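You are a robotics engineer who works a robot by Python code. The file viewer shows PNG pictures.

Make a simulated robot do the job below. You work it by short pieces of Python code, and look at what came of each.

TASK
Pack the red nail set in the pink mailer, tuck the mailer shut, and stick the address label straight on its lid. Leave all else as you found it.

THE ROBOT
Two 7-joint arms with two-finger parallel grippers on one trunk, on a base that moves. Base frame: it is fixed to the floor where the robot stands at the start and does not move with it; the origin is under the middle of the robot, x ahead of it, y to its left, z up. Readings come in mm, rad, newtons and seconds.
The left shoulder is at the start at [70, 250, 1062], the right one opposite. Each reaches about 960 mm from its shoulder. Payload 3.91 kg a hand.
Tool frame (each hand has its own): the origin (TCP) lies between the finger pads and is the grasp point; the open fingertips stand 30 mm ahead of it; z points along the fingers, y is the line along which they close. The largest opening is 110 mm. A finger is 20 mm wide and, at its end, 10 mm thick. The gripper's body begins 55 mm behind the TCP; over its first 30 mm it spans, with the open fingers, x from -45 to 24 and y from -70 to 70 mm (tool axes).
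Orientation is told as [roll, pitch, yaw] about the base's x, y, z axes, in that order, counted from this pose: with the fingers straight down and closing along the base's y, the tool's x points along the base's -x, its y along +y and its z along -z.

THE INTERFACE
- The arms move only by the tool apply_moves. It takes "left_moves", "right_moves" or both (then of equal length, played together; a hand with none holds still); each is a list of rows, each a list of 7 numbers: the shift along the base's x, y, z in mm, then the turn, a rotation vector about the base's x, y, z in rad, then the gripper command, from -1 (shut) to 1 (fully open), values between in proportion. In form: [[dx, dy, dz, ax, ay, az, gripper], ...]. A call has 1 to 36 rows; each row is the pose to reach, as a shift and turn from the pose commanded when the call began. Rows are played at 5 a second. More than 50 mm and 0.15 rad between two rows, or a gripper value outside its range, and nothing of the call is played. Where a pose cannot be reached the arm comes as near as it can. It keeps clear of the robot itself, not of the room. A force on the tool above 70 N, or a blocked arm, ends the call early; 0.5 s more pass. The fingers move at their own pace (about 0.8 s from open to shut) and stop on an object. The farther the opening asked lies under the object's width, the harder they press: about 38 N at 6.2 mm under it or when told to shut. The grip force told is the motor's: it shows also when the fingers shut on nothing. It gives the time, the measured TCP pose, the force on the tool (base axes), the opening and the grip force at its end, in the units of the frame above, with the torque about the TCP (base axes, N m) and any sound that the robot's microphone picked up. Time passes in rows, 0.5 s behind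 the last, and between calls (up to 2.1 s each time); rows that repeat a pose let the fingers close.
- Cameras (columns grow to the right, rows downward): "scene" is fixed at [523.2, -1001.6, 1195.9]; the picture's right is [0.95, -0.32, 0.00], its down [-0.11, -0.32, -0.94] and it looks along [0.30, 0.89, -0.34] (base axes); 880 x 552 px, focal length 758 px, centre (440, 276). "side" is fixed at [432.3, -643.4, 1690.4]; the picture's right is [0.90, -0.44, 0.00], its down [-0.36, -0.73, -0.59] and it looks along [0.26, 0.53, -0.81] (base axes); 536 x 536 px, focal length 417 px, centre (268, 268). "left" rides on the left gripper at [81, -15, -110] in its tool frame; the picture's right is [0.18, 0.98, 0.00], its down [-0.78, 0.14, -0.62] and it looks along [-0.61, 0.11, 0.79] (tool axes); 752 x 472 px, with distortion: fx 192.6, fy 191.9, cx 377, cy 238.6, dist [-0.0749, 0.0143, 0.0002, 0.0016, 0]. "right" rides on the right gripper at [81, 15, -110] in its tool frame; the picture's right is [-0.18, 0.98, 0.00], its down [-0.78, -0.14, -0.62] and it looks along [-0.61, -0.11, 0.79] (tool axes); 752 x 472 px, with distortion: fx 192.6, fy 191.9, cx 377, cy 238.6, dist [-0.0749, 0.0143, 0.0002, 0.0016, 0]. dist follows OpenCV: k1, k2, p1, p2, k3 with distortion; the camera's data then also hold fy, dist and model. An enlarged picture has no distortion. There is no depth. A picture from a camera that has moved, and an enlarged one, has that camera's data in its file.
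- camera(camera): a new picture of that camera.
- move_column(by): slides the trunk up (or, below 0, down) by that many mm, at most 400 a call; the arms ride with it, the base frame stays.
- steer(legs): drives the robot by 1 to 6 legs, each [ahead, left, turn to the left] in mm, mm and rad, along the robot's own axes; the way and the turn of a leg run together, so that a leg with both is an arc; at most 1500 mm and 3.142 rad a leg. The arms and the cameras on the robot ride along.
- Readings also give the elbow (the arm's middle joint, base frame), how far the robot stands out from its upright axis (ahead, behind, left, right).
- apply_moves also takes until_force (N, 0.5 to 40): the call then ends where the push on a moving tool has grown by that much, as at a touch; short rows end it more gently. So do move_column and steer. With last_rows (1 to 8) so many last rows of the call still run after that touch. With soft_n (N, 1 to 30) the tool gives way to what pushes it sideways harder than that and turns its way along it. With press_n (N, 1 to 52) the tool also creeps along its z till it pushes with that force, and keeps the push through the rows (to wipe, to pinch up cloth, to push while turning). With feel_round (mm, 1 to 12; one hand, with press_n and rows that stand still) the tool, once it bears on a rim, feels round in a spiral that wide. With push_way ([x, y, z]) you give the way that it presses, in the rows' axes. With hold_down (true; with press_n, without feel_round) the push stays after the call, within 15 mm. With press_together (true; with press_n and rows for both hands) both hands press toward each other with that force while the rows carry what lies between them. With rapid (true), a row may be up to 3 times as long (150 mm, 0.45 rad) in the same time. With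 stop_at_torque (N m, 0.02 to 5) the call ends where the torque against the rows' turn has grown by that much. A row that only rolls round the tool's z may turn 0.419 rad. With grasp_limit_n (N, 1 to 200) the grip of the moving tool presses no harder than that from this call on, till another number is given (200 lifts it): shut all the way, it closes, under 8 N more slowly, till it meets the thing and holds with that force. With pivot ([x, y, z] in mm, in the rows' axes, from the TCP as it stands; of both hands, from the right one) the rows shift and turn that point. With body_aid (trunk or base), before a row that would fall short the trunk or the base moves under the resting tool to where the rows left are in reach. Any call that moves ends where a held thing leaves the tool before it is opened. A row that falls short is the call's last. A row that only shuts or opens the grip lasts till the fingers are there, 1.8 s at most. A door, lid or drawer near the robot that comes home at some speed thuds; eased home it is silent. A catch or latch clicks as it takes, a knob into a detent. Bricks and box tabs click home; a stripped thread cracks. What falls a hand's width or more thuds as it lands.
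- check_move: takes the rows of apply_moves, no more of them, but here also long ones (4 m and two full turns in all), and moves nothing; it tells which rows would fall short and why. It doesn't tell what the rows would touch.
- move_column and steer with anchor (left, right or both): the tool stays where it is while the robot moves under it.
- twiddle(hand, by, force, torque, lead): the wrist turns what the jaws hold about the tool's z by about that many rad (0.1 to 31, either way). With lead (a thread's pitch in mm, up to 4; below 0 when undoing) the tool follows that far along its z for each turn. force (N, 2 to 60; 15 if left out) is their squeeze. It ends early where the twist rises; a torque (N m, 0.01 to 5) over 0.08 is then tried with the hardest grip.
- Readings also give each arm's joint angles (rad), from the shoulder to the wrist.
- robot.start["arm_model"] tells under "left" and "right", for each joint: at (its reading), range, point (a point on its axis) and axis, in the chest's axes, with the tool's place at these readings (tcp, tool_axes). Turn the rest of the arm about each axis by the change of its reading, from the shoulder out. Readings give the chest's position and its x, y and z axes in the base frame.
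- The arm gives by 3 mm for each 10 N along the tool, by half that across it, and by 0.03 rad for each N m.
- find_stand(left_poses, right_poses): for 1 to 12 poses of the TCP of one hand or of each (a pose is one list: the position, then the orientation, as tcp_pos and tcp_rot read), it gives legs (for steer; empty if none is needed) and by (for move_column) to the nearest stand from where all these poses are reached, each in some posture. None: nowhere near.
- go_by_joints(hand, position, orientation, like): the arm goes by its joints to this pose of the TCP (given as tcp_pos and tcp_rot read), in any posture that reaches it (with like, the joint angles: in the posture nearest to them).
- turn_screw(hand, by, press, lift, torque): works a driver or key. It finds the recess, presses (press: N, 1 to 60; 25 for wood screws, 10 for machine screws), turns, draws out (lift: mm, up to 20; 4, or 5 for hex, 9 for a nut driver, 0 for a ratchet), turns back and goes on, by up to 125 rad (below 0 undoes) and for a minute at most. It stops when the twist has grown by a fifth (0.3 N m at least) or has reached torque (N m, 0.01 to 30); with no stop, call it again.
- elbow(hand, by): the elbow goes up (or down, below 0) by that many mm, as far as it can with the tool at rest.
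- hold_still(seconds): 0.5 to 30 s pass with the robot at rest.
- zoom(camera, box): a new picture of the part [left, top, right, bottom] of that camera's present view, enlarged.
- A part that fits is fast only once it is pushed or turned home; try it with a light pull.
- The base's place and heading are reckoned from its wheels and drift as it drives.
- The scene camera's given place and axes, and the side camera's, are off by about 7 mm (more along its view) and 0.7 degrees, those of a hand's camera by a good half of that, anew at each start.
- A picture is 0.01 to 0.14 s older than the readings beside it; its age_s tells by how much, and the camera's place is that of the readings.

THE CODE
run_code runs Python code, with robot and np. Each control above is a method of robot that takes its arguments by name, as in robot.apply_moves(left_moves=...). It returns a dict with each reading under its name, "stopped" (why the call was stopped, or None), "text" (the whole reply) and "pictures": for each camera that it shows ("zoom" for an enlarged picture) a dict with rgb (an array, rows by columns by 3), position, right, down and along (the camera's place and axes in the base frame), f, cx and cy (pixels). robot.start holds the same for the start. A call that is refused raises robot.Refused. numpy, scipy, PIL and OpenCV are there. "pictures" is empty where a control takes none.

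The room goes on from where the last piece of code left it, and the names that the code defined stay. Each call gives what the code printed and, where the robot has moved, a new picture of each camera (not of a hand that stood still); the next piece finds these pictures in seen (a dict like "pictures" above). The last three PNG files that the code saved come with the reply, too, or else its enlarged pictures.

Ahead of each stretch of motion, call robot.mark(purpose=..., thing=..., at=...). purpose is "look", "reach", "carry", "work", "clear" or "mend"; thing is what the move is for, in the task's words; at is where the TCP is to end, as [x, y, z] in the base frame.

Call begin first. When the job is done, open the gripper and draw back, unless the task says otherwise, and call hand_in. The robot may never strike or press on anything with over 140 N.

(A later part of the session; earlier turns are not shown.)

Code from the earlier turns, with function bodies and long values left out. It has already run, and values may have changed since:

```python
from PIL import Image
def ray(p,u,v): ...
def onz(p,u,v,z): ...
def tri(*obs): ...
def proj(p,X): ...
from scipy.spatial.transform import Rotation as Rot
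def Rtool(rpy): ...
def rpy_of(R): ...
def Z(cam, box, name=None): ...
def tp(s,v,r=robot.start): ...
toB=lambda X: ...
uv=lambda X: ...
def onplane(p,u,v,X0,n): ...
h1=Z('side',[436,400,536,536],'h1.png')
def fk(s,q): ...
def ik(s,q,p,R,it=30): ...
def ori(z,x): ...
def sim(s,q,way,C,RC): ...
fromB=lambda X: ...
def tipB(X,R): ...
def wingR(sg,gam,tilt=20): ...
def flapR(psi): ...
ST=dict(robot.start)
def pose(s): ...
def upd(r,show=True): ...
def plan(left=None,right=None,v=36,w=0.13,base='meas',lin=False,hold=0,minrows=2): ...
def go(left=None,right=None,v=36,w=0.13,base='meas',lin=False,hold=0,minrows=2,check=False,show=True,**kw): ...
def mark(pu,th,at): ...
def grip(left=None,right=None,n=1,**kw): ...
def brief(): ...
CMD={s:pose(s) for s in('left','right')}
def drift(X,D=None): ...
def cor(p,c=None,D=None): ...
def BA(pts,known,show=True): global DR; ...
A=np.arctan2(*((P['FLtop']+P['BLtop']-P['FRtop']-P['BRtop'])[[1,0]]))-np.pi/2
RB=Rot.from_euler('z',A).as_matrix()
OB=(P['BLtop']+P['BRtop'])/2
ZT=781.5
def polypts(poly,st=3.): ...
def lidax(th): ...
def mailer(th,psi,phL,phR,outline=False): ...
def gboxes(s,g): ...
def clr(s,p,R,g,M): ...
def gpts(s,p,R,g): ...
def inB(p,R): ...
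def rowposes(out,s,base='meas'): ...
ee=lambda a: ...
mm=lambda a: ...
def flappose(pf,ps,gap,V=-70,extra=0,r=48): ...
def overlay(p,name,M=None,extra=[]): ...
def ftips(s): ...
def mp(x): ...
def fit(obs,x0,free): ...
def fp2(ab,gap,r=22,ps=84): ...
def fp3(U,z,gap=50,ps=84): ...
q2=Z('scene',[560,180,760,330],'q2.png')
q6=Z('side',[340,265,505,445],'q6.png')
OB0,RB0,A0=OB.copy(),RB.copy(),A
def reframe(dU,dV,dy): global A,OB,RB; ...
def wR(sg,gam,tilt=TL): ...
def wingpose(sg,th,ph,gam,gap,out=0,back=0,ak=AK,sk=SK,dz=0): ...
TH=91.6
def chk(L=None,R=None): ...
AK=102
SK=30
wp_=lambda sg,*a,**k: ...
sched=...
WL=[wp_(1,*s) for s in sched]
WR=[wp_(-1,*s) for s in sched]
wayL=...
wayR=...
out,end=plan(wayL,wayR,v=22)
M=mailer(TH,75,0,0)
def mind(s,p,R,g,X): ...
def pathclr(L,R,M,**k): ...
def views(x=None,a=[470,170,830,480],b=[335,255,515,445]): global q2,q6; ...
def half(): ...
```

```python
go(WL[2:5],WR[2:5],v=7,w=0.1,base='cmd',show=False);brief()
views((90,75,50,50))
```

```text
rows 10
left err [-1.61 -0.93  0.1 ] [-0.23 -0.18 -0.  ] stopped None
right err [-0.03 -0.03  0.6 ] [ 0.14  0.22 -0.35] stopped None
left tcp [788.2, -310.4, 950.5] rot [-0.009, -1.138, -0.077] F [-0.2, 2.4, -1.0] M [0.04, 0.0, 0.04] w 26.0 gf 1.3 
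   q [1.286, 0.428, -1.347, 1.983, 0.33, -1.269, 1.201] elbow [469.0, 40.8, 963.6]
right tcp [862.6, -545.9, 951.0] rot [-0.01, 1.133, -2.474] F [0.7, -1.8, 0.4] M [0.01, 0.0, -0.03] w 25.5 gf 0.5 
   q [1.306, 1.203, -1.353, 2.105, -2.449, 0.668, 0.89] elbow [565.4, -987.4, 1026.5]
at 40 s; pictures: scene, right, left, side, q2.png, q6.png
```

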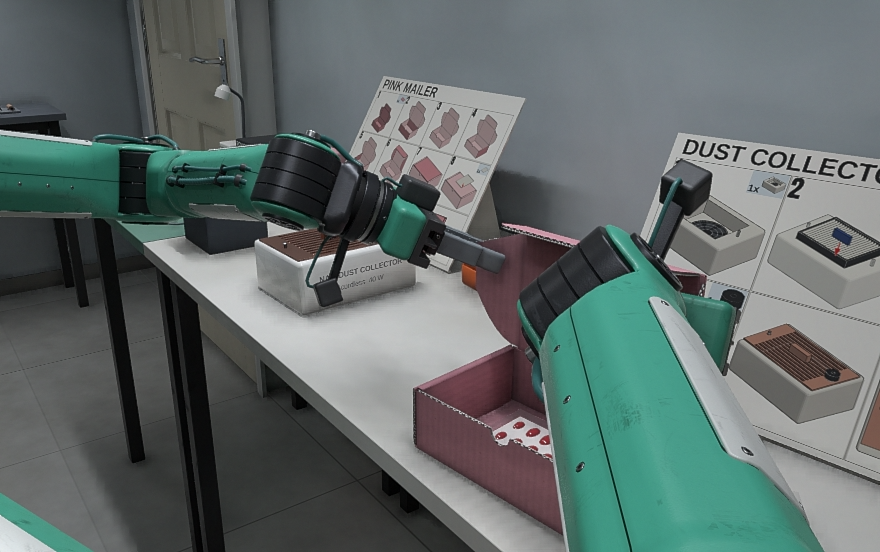

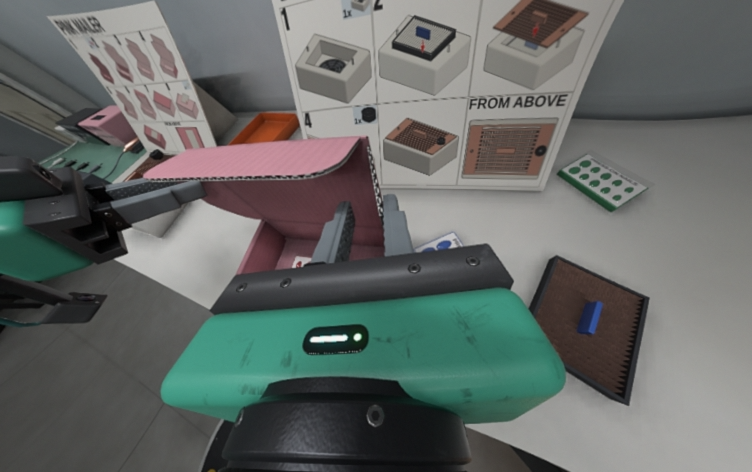

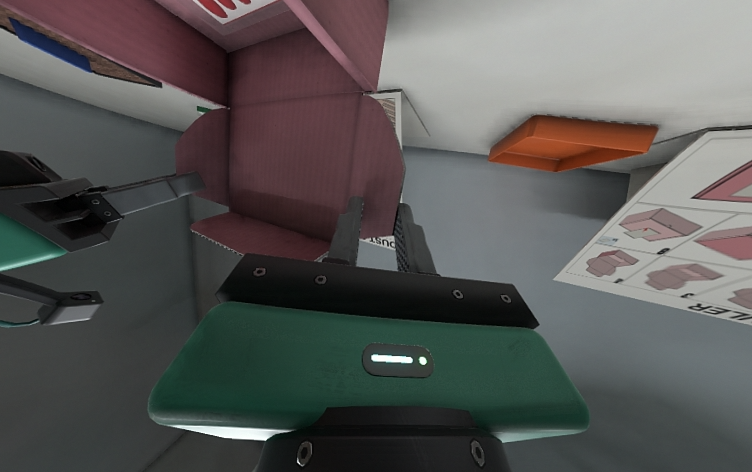

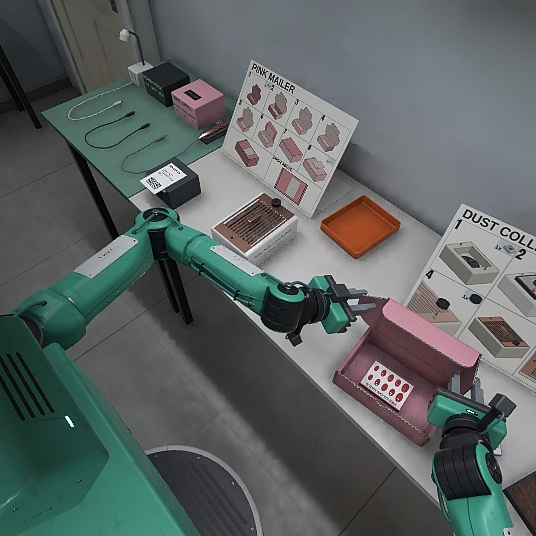

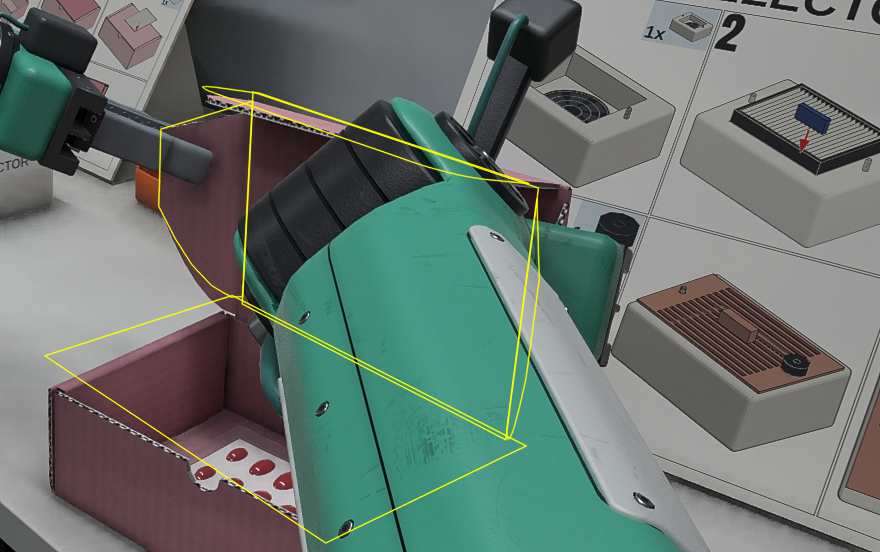

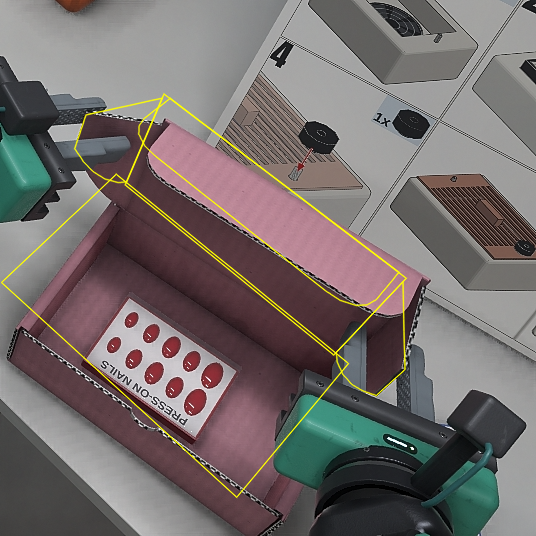

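```python
q6=Z('side',[325,280,425,400],'q6.png')
q1=Z('right',[130,110,450,290],'q1.png')
q4=Z('left',[160,70,460,280],'q4.png')
```

```text
at 40 s; pictures: q6.png, q1.png, q4.png
```

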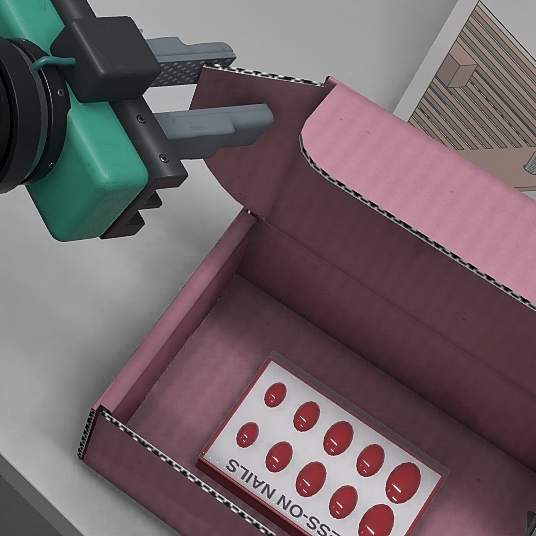

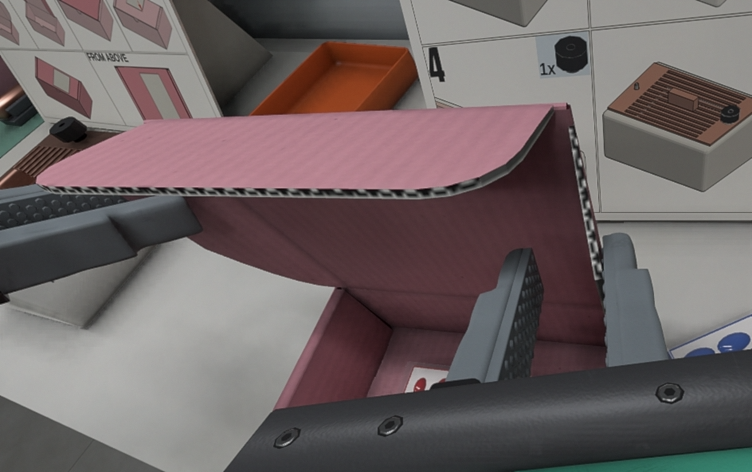

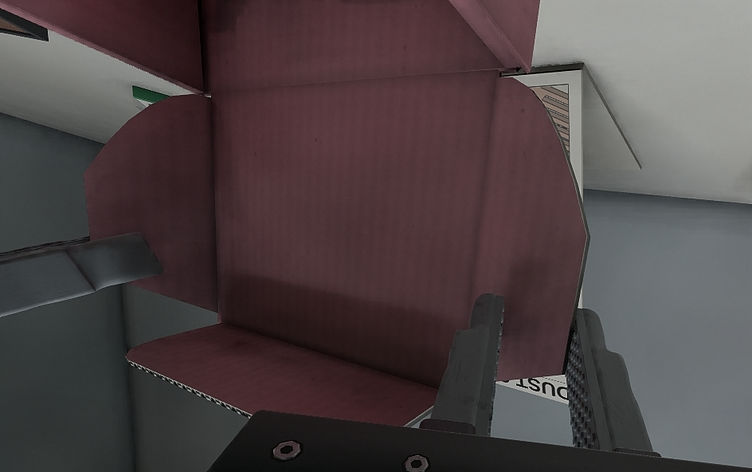

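```python
q7=Z('side',[400,335,515,450],'q7.png')
q2=Z('scene',[400,210,580,460],'q2.png')
```

```text
at 40 s; pictures: q7.png, q2.png
```

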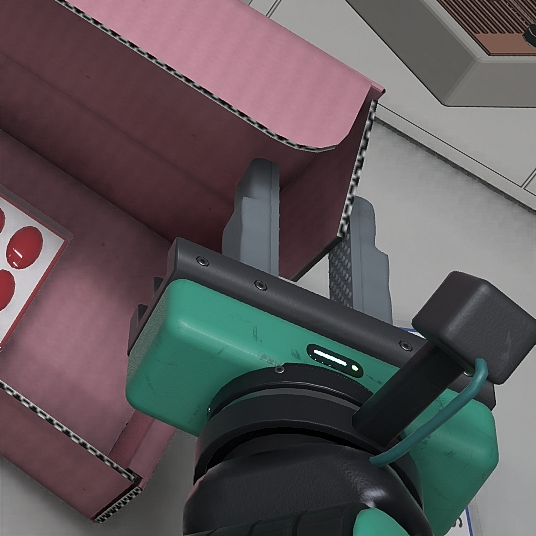

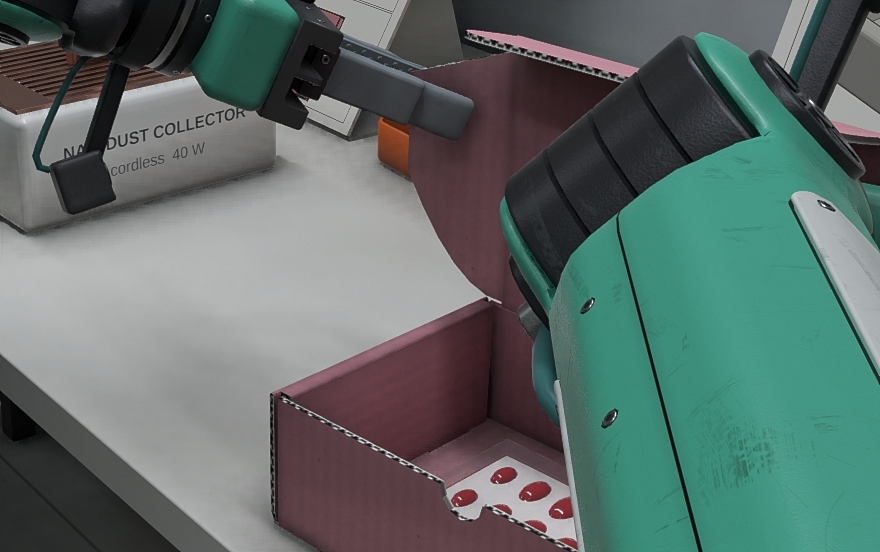

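```python
x=fit([(q6,'FLtop',94,407),(q6,'FLbot',79,458),(q6,'BLtop',244,208),(q6,'lidL',331,77),(q6,'wLtip',204,66),(q7,'lidR',384,91),(q7,'wRtip',341,236),(q7,'FRtop',140,489),(q7,'FRbot',100,523),(q2,'FLtop',272,393),(q2,'BLtop',484,297),(q1,'lidR',569,104),(q4,'wL2',588,236),(q4,'wR2',84,174),(q4,'wLtip',567,374)],[0,0,0,90,75,40,60],[0,1,2,3,5,6])
def Kpt(s):
    p,R=pose(s);sg=1 if s=='left' else -1;g=ST[s+'_grip_width'];up=R[:,0]*np.sign(R[2,0])
    return p+29*R[:,2]+9*up+g/2*R[:,1]
OB1,RB1,A1=OB.copy(),RB.copy(),A
reframe(*x[:3])
for s in('left','right'):
    print(s,'K',toB(Kpt(s)),clr(s,*inB(*pose(s)),ST[s+'_grip_width'],mailer(*x[3:])))
print('table edge',[toB(onz(cor(q6),u,v,781.5)) for u,v in[(0,452),(90,536)]],toB(onz(cor(dict(seen['side'],cam='side')),420,486,781.5)))
print('centre shift',fromB([-70,0,0])-(RB0@[-70,0,0]+OB0),np.degrees(A-A0))
```

```text
fit [ -6.1  -13.47   7.73  90.63  75.    13.42  74.84] res [-0.19  0.84 -0.08  0.01  1.58 -1.1  -1.58  0.77  0.83 -0.7   0.26  1.29  0.15 -0.42  0.85  0.18 -1.43  0.75 -0.33  0.14  0.63  0.33 -3.06 -0.46 -0.38  2.06
  0.88  1.36 -1.72  0.75]
left K [  2.84 138.37 946.46] lid 15.8 tip- | flap 36.1 fin- | wL -1.6 tip+ | wR 204.9 tip- | tray 83.4 tip-
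right K [ -28.94 -108.06  946.8 ] lid 28.8 tip+ | flap 33.1 fin- | wL 174.9 tip- | wR 1.8 tip+ | tray 83.7 tip+
table edge [array([-161.74,  140.74,  781.5 ]), array([-168.5 ,   81.81,  781.5 ])] [-204.33 -140.99  781.5 ]
centre shift [  2.69 -23.19   0.  ] 8.030987445031194
at 40 s; pictures: none, as the robot has not moved
```

```python
SKL=33.5
W=[wp_(1,90.6,ph,g,26,sk=SKL) for ph,g in[(13.4,60.3),(24,68),(38,70),(54,70),(71,70)]]
print([toB(w[0]).round(1) for w in W],toB(pose('left')[0]))
off=pose('left')[0]-W[0][0];print(off)
assert np.linalg.norm(off)<5
W=[(w[0]+off*f,w[1],w[2]) for w,f in zip(W[1:],[.9,.6,.3,0])]
mark('work','pink mailer side flaps',W[-1][0])
go(left=W,v=7,w=0.08,show=False);brief()
q6=Z('side',[325,275,505,455]);overlay(q6,'q6.png',mailer(90.6,75,70,75,True))
q4=Z('left',[160,70,460,280]);overlay(q4,'q4.png',mailer(90.6,75,70,75,True))
```

```text
[array([-27.4, 143.6, 950.5]), array([-35.8, 138.7, 950.6]), array([-46.6, 131.9, 950.7]), array([-57.1, 121.6, 950.8]), array([-64.5, 108.4, 950.7])] [-29.74 142.03 950.5 ]
[-1.44 -2.42 -0.01]
rows 9
left err [ 0.84  1.74 -0.32] [ 0.09  0.15 -0.  ] stopped None
left tcp [771.6, -353.8, 950.4] rot [0.004, -1.132, 0.081] F [-0.2, 2.2, 1.1] M [0.01, -0.01, 0.04] w 25.3 gf 0.7 
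   q [1.286, 0.26, -1.375, 1.972, 0.236, -1.559, 1.328] elbow [505.4, -17.0, 961.6]
right tcp [862.7, -545.9, 950.6] rot [-0.008, 1.131, -2.472] F [1.6, -1.8, 0.7] M [-0.01, -0.01, -0.07] w 25.5 gf 0.6 
   q [1.306, 1.201, -1.351, 2.105, -2.449, 0.672, 0.892] elbow [565.4, -987.4, 1026.5]
at 42 s; pictures: scene, left, side, q6.png, q4.png
```

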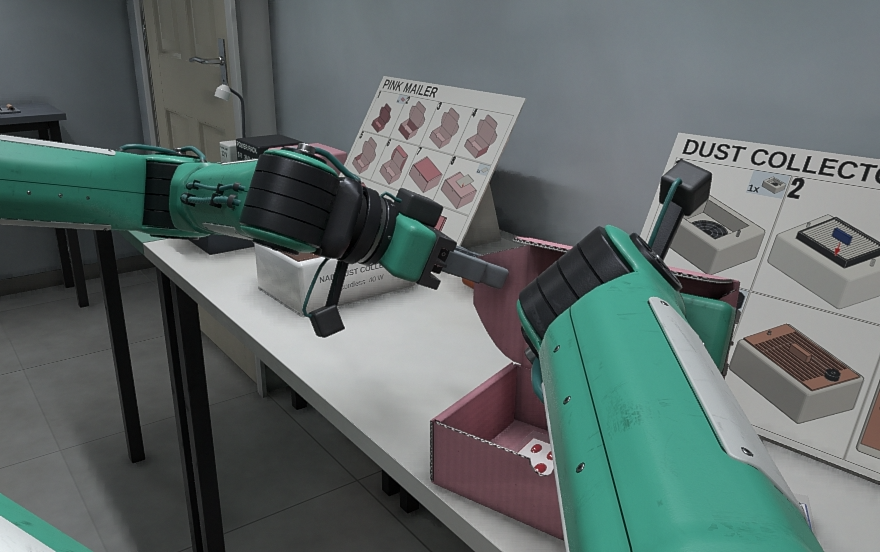

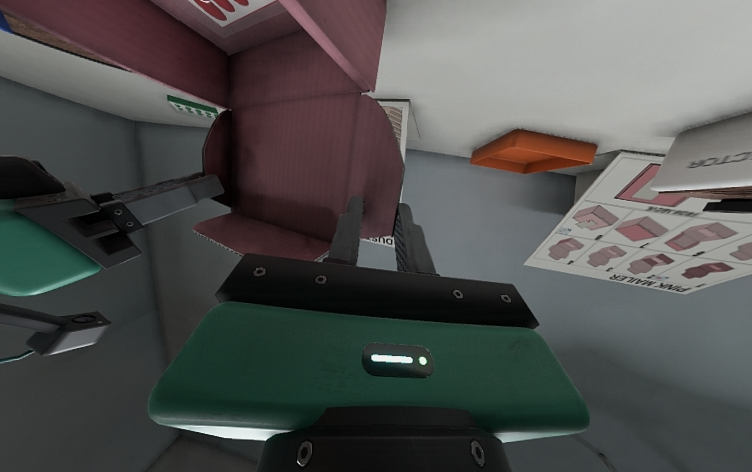

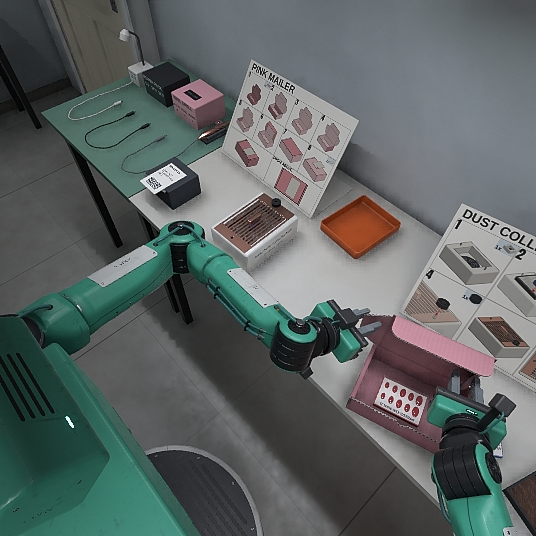

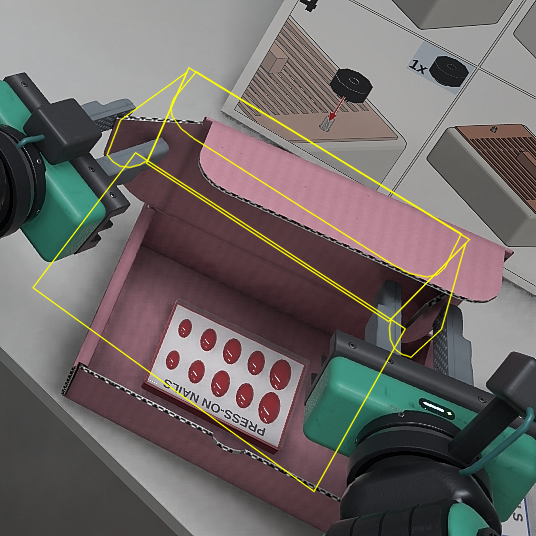

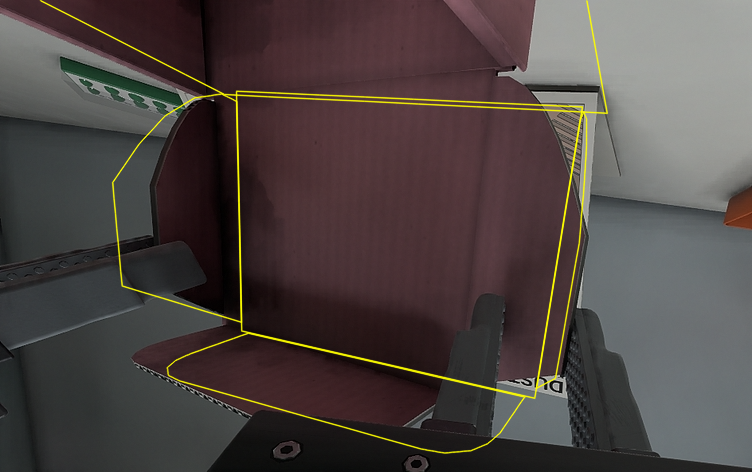

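```python
q6=Z('side',[335,295,435,415],'q6.png')
q7=Z('side',[410,345,525,465],'q7.png')
rr=robot.camera(camera='right')['pictures']['right'];rr['cam']='right';Image.fromarray(rr['rgb']).save('rr.png')
```

```text
at 42 s; pictures: q6.png, q7.png, rr.png
```

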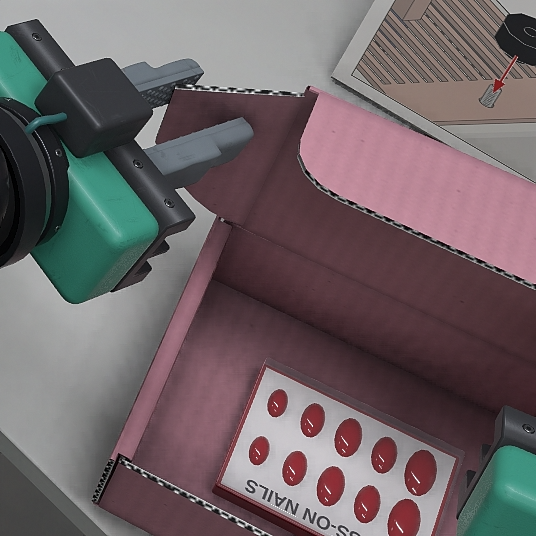

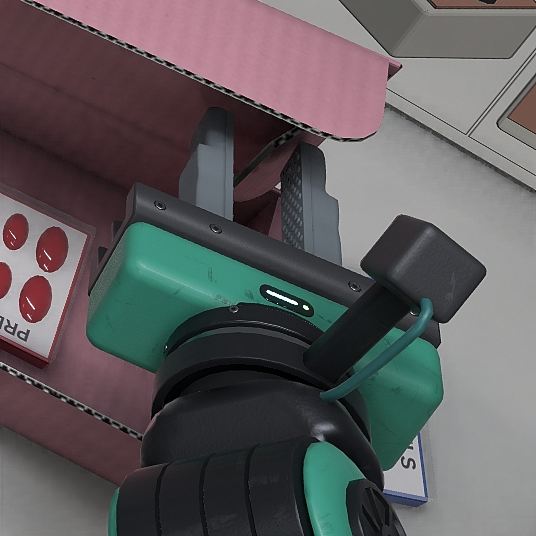

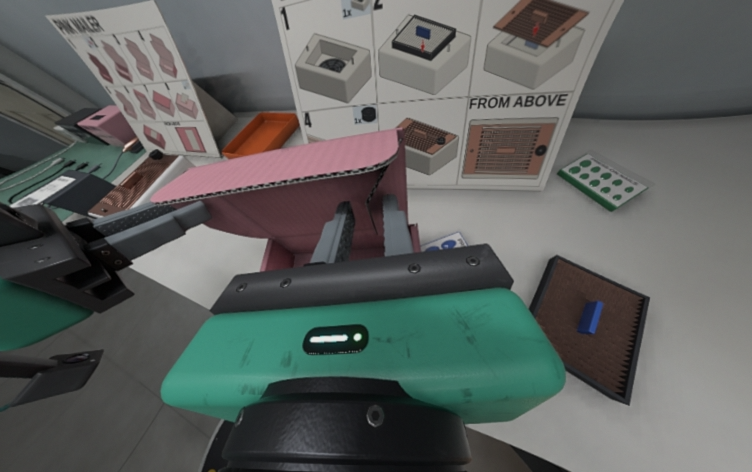

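```python
h1b=Z('side',[436,400,536,536],'h1b.png')
q1=Z('right',[180,110,500,290],'q1.png')
q2=Z('scene',[410,220,590,500],'q2.png')
```

```text
at 42 s; pictures: h1b.png, q1.png, q2.png
```

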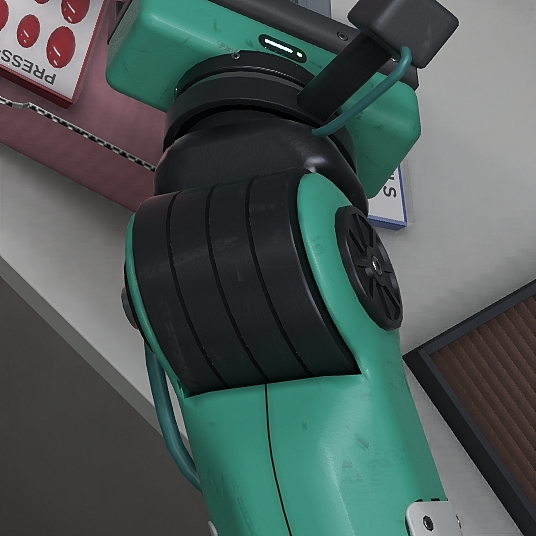

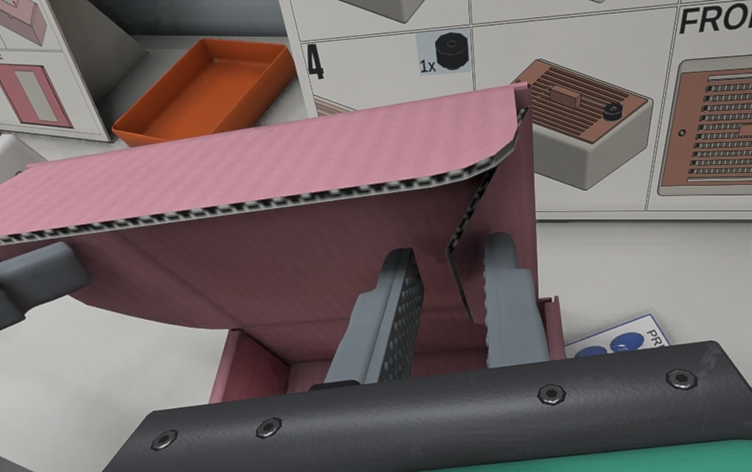

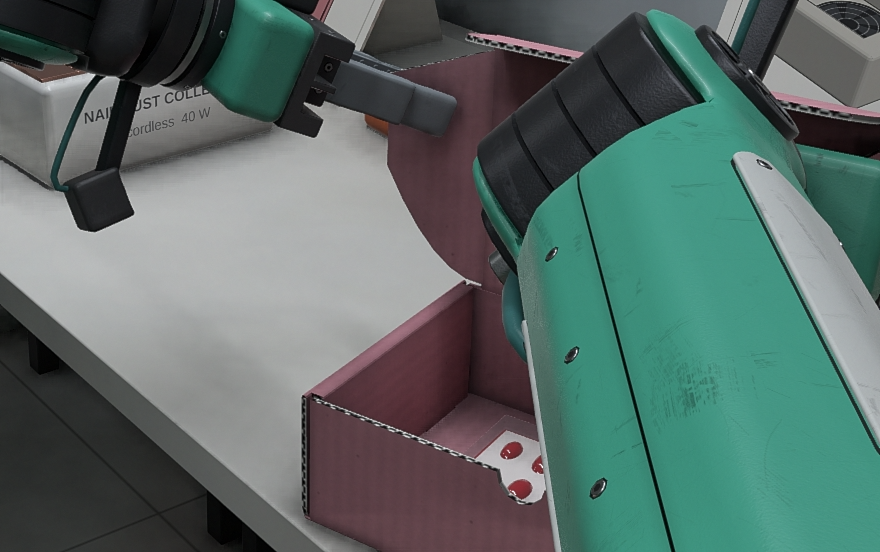

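```python
x=fit([(q6,'FLtop',111,457),(q6,'FLbot',94,502),(q6,'BLtop',218,215),(q6,'lidL',311,86),(q6,'wLtip',175,87),(q7,'lidR',401,66),(q7,'wRtip',234,178),(q2,'FLtop',303,395),(q2,'BLtop',464,281),(q1,'lidR',527,84),(q1,'wRtip',451,250),(q1,'BRtop',557,296),(q4,'wL2',588,236),(q4,'wR2',152,187),(q4,'wLtip',565,375)],[0,0,0,90,75,20,120],[0,1,2,3,5,6])
reframe(*x[:3]);X=x.copy()
for s in('left','right'):
    print(s,'K',toB(Kpt(s)),clr(s,*inB(*pose(s)),ST[s+'_grip_width'],mailer(*x[3:])),'z',RB.T@pose(s)[1][:,2],'F',RB.T@ST[s+'_contact_force'])
    p,R=inB(*pose(s));Y=(mailer(*x[3:])['wL' if s=='left' else 'wR']-p)@R;lo,hi=gboxes(s,ST[s+'_grip_width'])['tip-'];q=np.maximum(np.array(lo)-Y,Y-np.array(hi));print('inner',np.linalg.norm(np.maximum(q,0),axis=1).min())
print('centre shift',RB0.T@(fromB([-70,0,0])-(RB0@[-70,0,0]+OB0)),np.degrees(A-A0),'origin',RB0.T@(OB-OB0))
h1['cam']='side'
BLUE=[onz(cor(h1),u,v,792) for u,v in[(240,8),(370,24),(404,216),(266,201)]];print([toB(b) for b in BLUE]);print(onz(cor(h1b),408,224,792)-BLUE[2])
EDGE=[onz(cor(h1),u,v,781.5) for u,v in[(0,255),(288,536)]];print([toB(b) for b in EDGE],[RB0.T@(b-OB0) for b in EDGE],RB0.T@(fromB([-140,109,0])-OB0))
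```

```text
fit [-11.83 -27.1    9.68  89.24  75.     9.99 126.94] res [ -0.59  -0.4   -1.53  -0.86   1.33  -0.88  -2.48   3.98   0.57  -0.09  -0.79   6.27  15.39 -10.21  -0.63  -0.54   0.21  -0.17  -2.5    3.28  -5.07   1.54
  -3.91  -0.71  -0.28   2.31  -2.05  -0.24  -1.02   0.86]
left K [  4.91 139.49 946.25] lid 13.2 tip- | flap 35.7 fin- | wL -0.5 tip+ | wR 177.8 tip- | tray 83.1 tip- z [ 0.79 -0.45 -0.42] F [1.08 1.93 1.1 ]
inner 1.3281786806202203
right K [-30.41 -76.98 946.35] lid 25.3 tip+ | flap 28.1 fin+ | wL 142.4 tip- | wR 0.4 tip+ | tray 84.3 tip+ z [ 0.9   0.07 -0.43] F [ 0.3  -2.39  0.7 ]
inner 13.887316688605324
centre shift [ -9.43 -62.99   0.  ] 17.711980169037407 origin [-12.75 -41.69   0.  ]
[array([  -9.57, -104.53,  792.  ]), array([  16.75, -168.43,  792.  ]), array([ -75.04, -204.66,  792.  ]), array([-102.65, -141.63,  792.  ])]
[-0.96 -3.76  0.  ]
[array([-191.37,  -33.18,  781.5 ]), array([-240.98, -189.96,  781.5 ])] [array([-184.96, -131.52,  781.5 ]), array([-184.51, -295.96,  781.5 ])] [-179.28   19.55    0.  ]
at 42 s; pictures: none, as the robot has not moved
```

```python
x=fit([(q6,'FLtop',111,457),(q6,'FLbot',94,502),(q6,'BLtop',218,215),(q6,'lidL',311,86),(q6,'wLtip',175,87),(q7,'lidR',401,66),(q2,'FLtop',303,395),(q2,'BLtop',464,281),(q1,'lidR',527,84),(q1,'wRtip',451,250),(q1,'BRtop',557,296),(q4,'wL2',588,236),(q4,'wR2',152,187),(q4,'wLtip',565,375)],[0,0,0,90,75,20,120],[0,1,2,3,5,6])
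reframe(*x[:3])
print('K',toB(Kpt('left')),toB(Kpt('right')),np.degrees(A-A0),RB0.T@(OB-OB0))
OBs,As=OB.copy(),A;OBt=OB0+RB0@[5,12,0];At=A0
def setframe(O,a):
    global OB,RB,A
    OB=np.array(O,float);A=a;RB=Rot.from_euler('z',A).as_matrix()
relL=inB(*pose('left'));SKR=34.
w0=wp_(-1,89.5,128,85.4,25.5,sk=SKR);offR=RB.T@(pose('right')[0]-w0[0]);print('offR',offR)
L=[];Rr=[]
for ft,fy,ph,gap in[(.25,.15,114,22),(.5,.42,104,18),(.75,.72,99,15),(1,1,97,12.5)]:
    setframe(OBs+(OBt-OBs)*ft,As+(At-As)*fy)
    L.append((fromB(relL[0]),RB@relL[1],26))
    w=wp_(-1,89.5,ph,85.4-fy*20,gap,sk=SKR);Rr.append((w[0]+RB@offR,w[1],w[2]))
    print(RB0.T@(L[-1][0]-OB0),RB0.T@(Rr[-1][0]-OB0),'FL',RB0.T@(fromB([-140,109,0])-OB0),'blue',toB(BLUE[0]+[-1,-4,0]))
print(RB0.T@(pose('left')[0]-OB0),RB0.T@(pose('right')[0]-OB0))
assert np.linalg.norm(offR)<4
mark('mend','pink mailer',L[-1][0])
go(L,Rr,v=10,w=0.06,hold=1,show=False);brief()
views((89.5,75,10,97))
q1=Z('right',[180,110,500,290]);overlay(q1,'q1.png',mailer(89.5,75,10,97,True))
```

```text
fit [  0.32  -0.35   0.38  91.21  75.    12.11 123.39] res [ 0.45  0.58 -0.5   0.13  1.52 -0.4  -0.7   0.89  1.84 -0.84  0.75  1.88  0.17  0.03  0.31  0.08 -2.45 -0.28 -2.06 -1.86 -3.64 -1.64 -1.24  2.51 -2.29  1.52
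 -1.39  0.85]
K [  5.52 139.81 946.25] [-31.25 -76.42 946.35] 18.094767172052965 [-12.33 -41.93   0.  ]
offR [-0.79  2.22  0.45]
[-72.06 103.21 950.4 ] [ -51.69 -119.7   950.57] FL [-171.9    39.52    0.  ] blue [ -16.38 -119.19  792.  ]
[-56.29 121.67 950.4 ] [ -54.75 -112.92  950.55] FL [-161.18   66.71    0.  ] blue [ -12.89 -132.62  792.  ]
[-38.79 139.51 950.4 ] [ -58.79 -101.77  950.55] FL [-148.41   94.73    0.  ] blue [  -5.79 -146.29  792.  ]
[-21.85 155.93 950.4 ] [-62.27 -87.97 950.55] FL [-135.  121.    0.] blue [   2.82 -159.71  792.  ]
[-82.56  86.54 950.4 ] [ -50.95 -123.7   950.6 ]
rows 12
left err [-0.73 -0.09 -0.9 ] [ 0.25 -0.12  0.1 ] stopped None
right err [-0.63  0.27 -0.25] [ 0.02 -0.1   0.33] stopped None
left tcp [808.9, -269.9, 949.5] rot [0.015, -1.133, -0.243] F [0.6, 1.9, -0.9] M [0.02, 0.0, -0.02] w 25.3 gf 0.6 
   q [1.307, 0.545, -1.339, 1.93, 0.475, -1.005, 1.031] elbow [440.7, 75.3, 975.4]
right tcp [840.9, -514.7, 950.3] rot [0.002, 1.136, -2.411] F [0.5, -1.2, -1.7] M [-0.03, 0.04, -0.04] w 13.0 gf 0.5 
   q [1.321, 1.159, -1.372, 2.149, -2.485, 0.7, 0.927] elbow [580.7, -977.8, 1024.1]
at 45 s; pictures: scene, right, left, side, q2.png, q6.png, q1.png
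```

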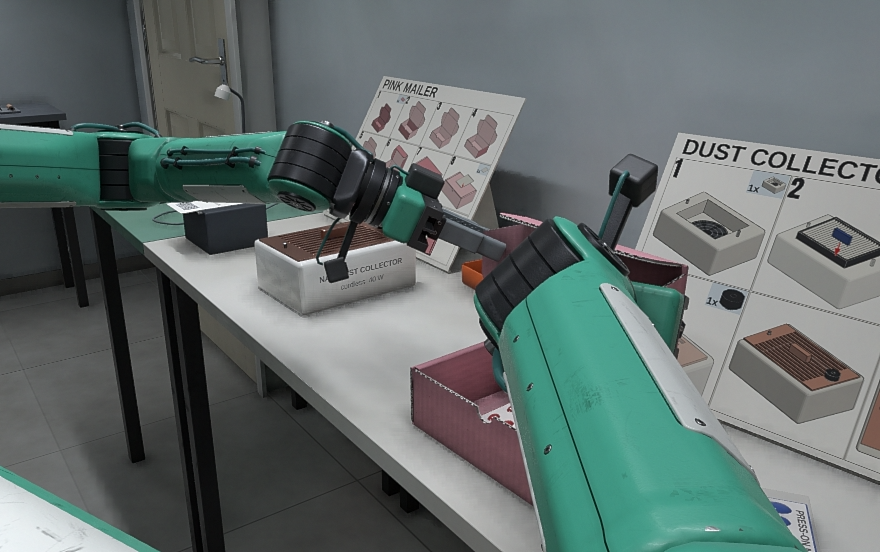

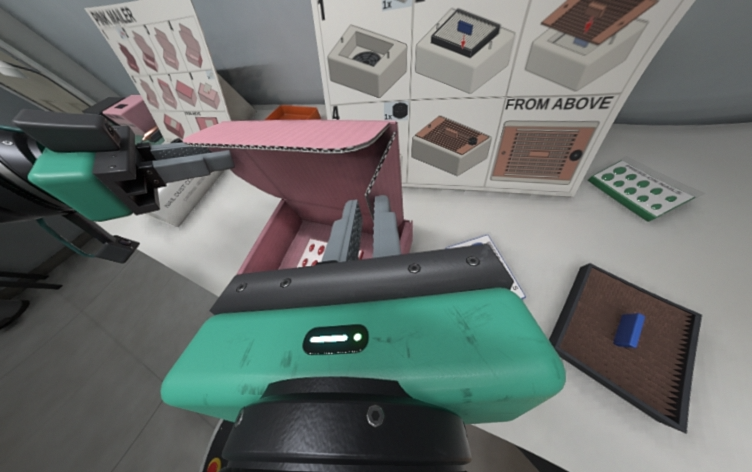

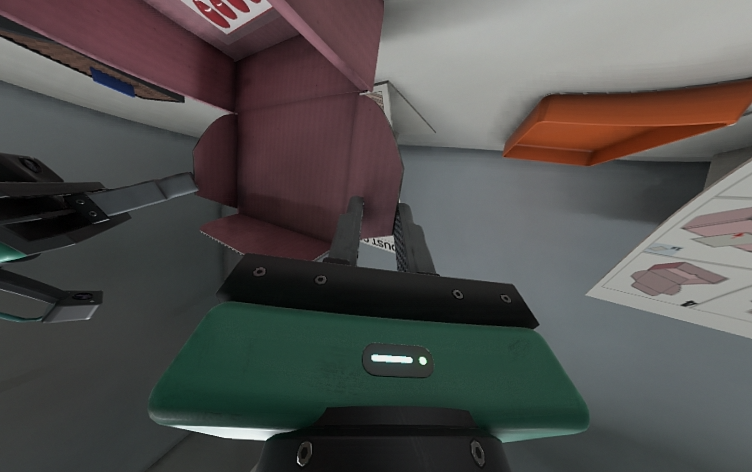

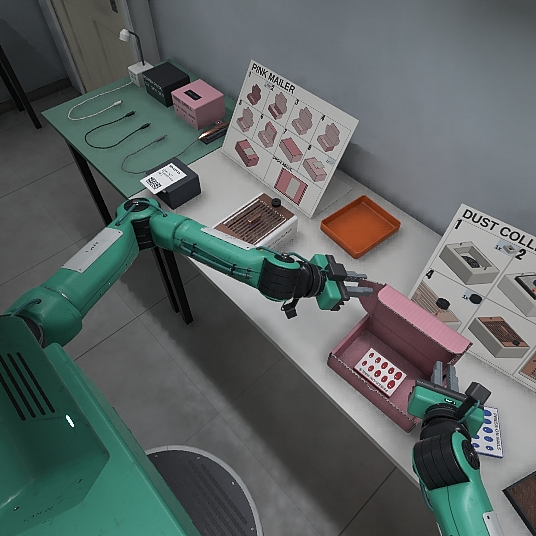

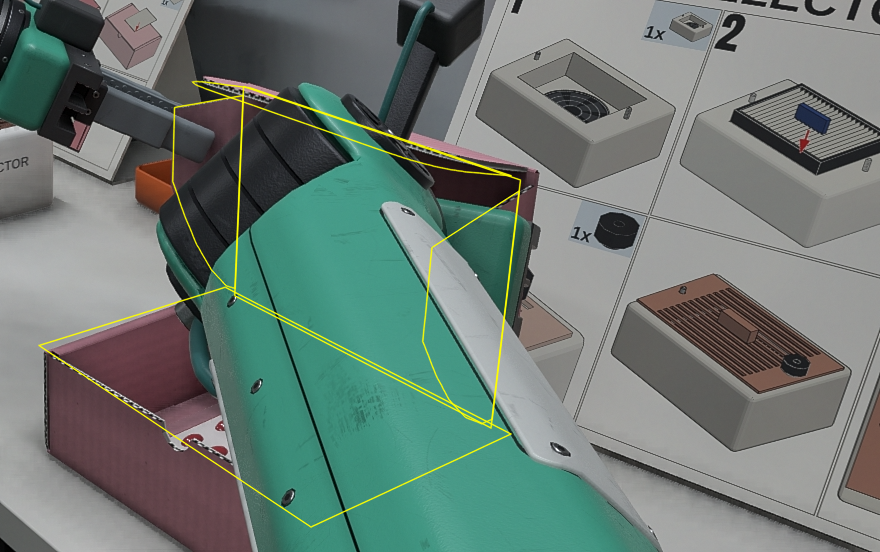

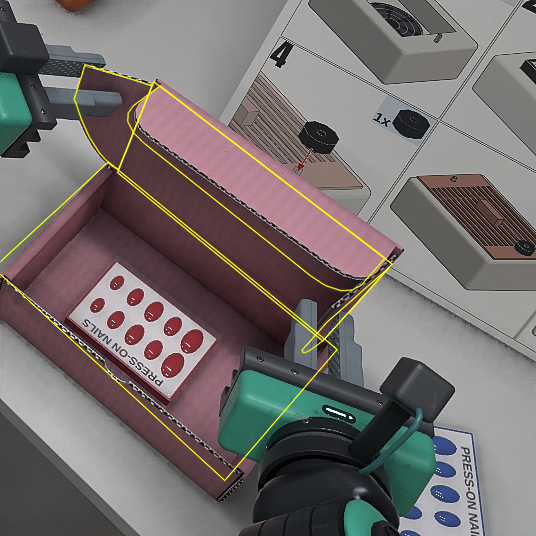

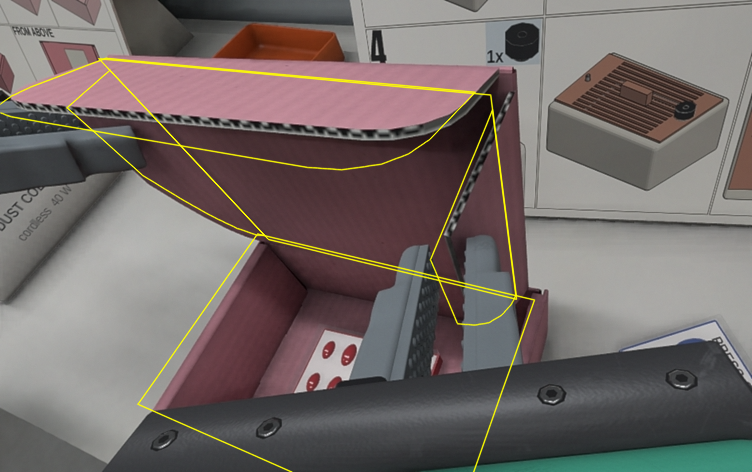

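```python
q6=Z('side',[320,270,420,390],'q6.png')
q7=Z('side',[390,330,500,440],'q7.png')
q1=Z('right',[260,105,450,280],'q1.png')
q4=Z('left',[160,70,460,280])
```

```text
at 45 s; pictures: q6.png, q7.png, q1.png
```

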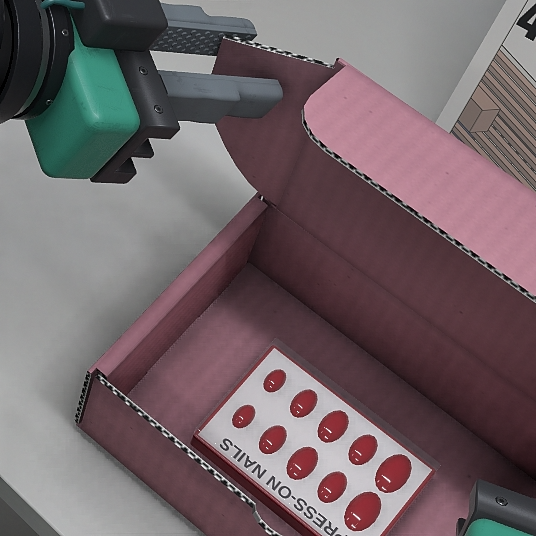

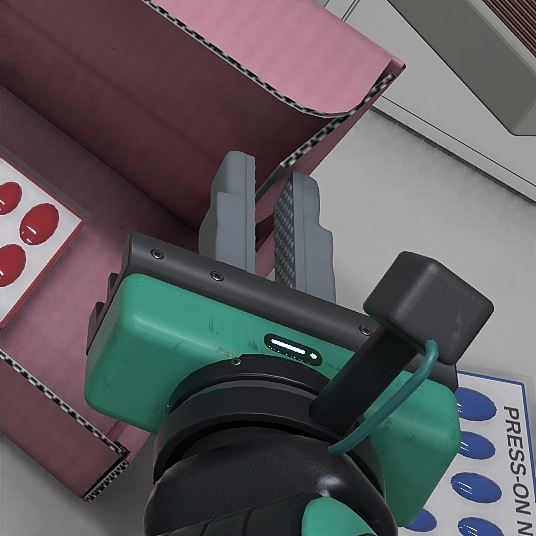

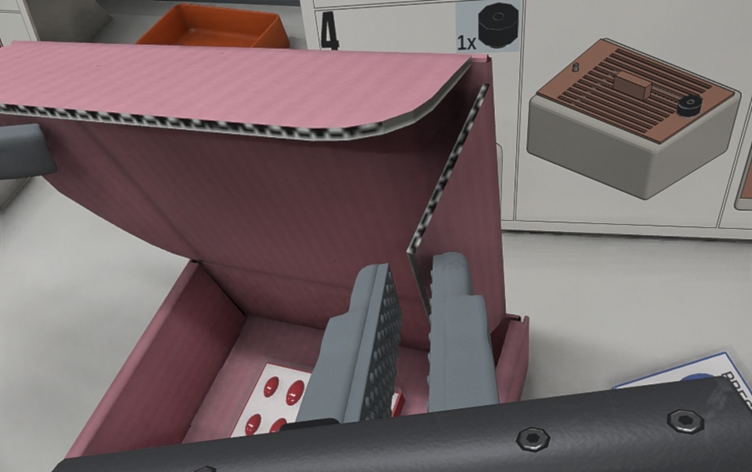

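```python
Image.fromarray(q4['rgb']).save('q4.png')
q2=Z('scene',[400,330,560,500],'q2.png')
```

```text
at 45 s; pictures: q4.png, q2.png
```

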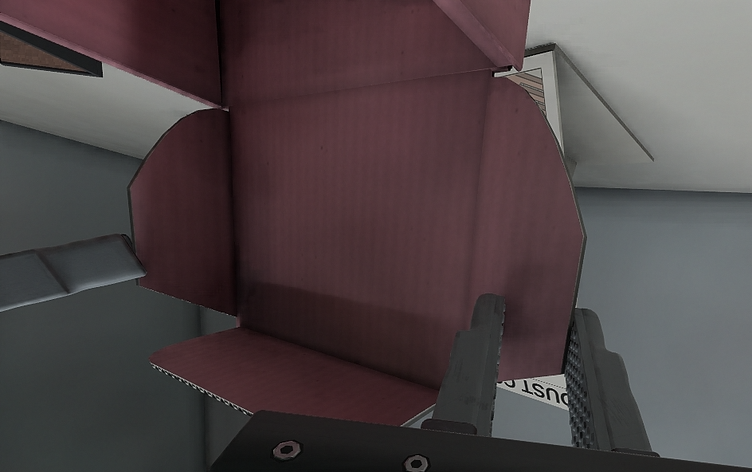

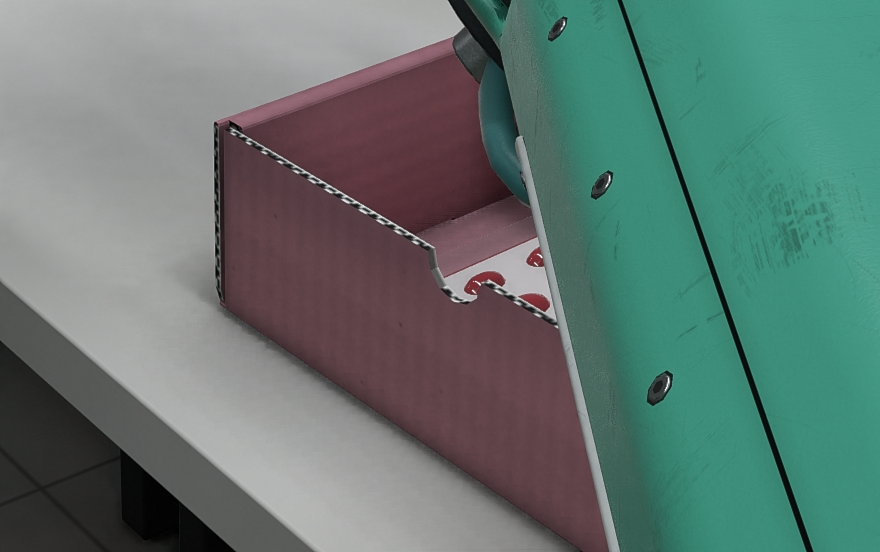

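```python
x=fit([(q6,'FLtop',90,372),(q6,'FLbot',76,424),(q6,'BLtop',257,192),(q6,'lidL',340,58),(q6,'wLtip',225,37),(q7,'lidR',405,65),(q7,'FRtop',129,461),(q7,'FRbot',87,502),(q2,'FLtop',216,122),(q2,'FLbot',220,303),(q1,'lidR',489,56),(q1,'wRtip',411,251),(q1,'BRtop',527,317),(q4,'wL2',584,236),(q4,'wR2',130,189),(q4,'wLtip',563,374)],[0,0,0,90,75,20,110],[0,1,2,3,5,6])
reframe(*x[:3]);X=x.copy()
upd(robot.hold_still(seconds=1.0),False)
for s in('left','right'):
    print(s,'K',toB(Kpt(s)),clr(s,*inB(*pose(s)),ST[s+'_grip_width'],mailer(*x[3:])),'z',RB.T@pose(s)[1][:,2],'F',RB.T@ST[s+'_contact_force'],ST[s+'_gripper_force'])
print(np.degrees(A-A0),RB0.T@(OB-OB0))
```

```text
fit [ 4.04 -1.31  3.14 91.37 75.    9.2  99.44] res [-0.1  -0.17  0.44  0.11  1.76  0.28 -0.59  0.87  0.79 -0.36  0.48  1.72 -0.03  0.91 -0.13  0.79  0.09 -0.01  0.18 -0.16 -2.54  0.3   0.1  -2.17 -3.46 -2.51
 -0.67  2.15 -0.95  1.59 -1.03  0.82]
left K [  8.38 141.04 945.53] lid 16.5 tip- | flap 39.7 tip- | wL 1.2 tip+ | wR 204.2 tip- | tray 82.4 tip- z [ 0.76 -0.49 -0.42] F [-0.01  0.85 -0.3 ] 0.7
right K [-46.81 -89.04 946.45] lid 42.6 tip+ | flap 41.6 fin+ | wL 174.2 tip- | wR -1.0 tip+ | tray 83.3 tip+ z [ 0.84  0.34 -0.42] F [ 0.2  -0.92 -0.4 ] 0.7
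3.136489119137242 [ 9.04 10.69  0.  ]
at 46 s; pictures: scene, side
```

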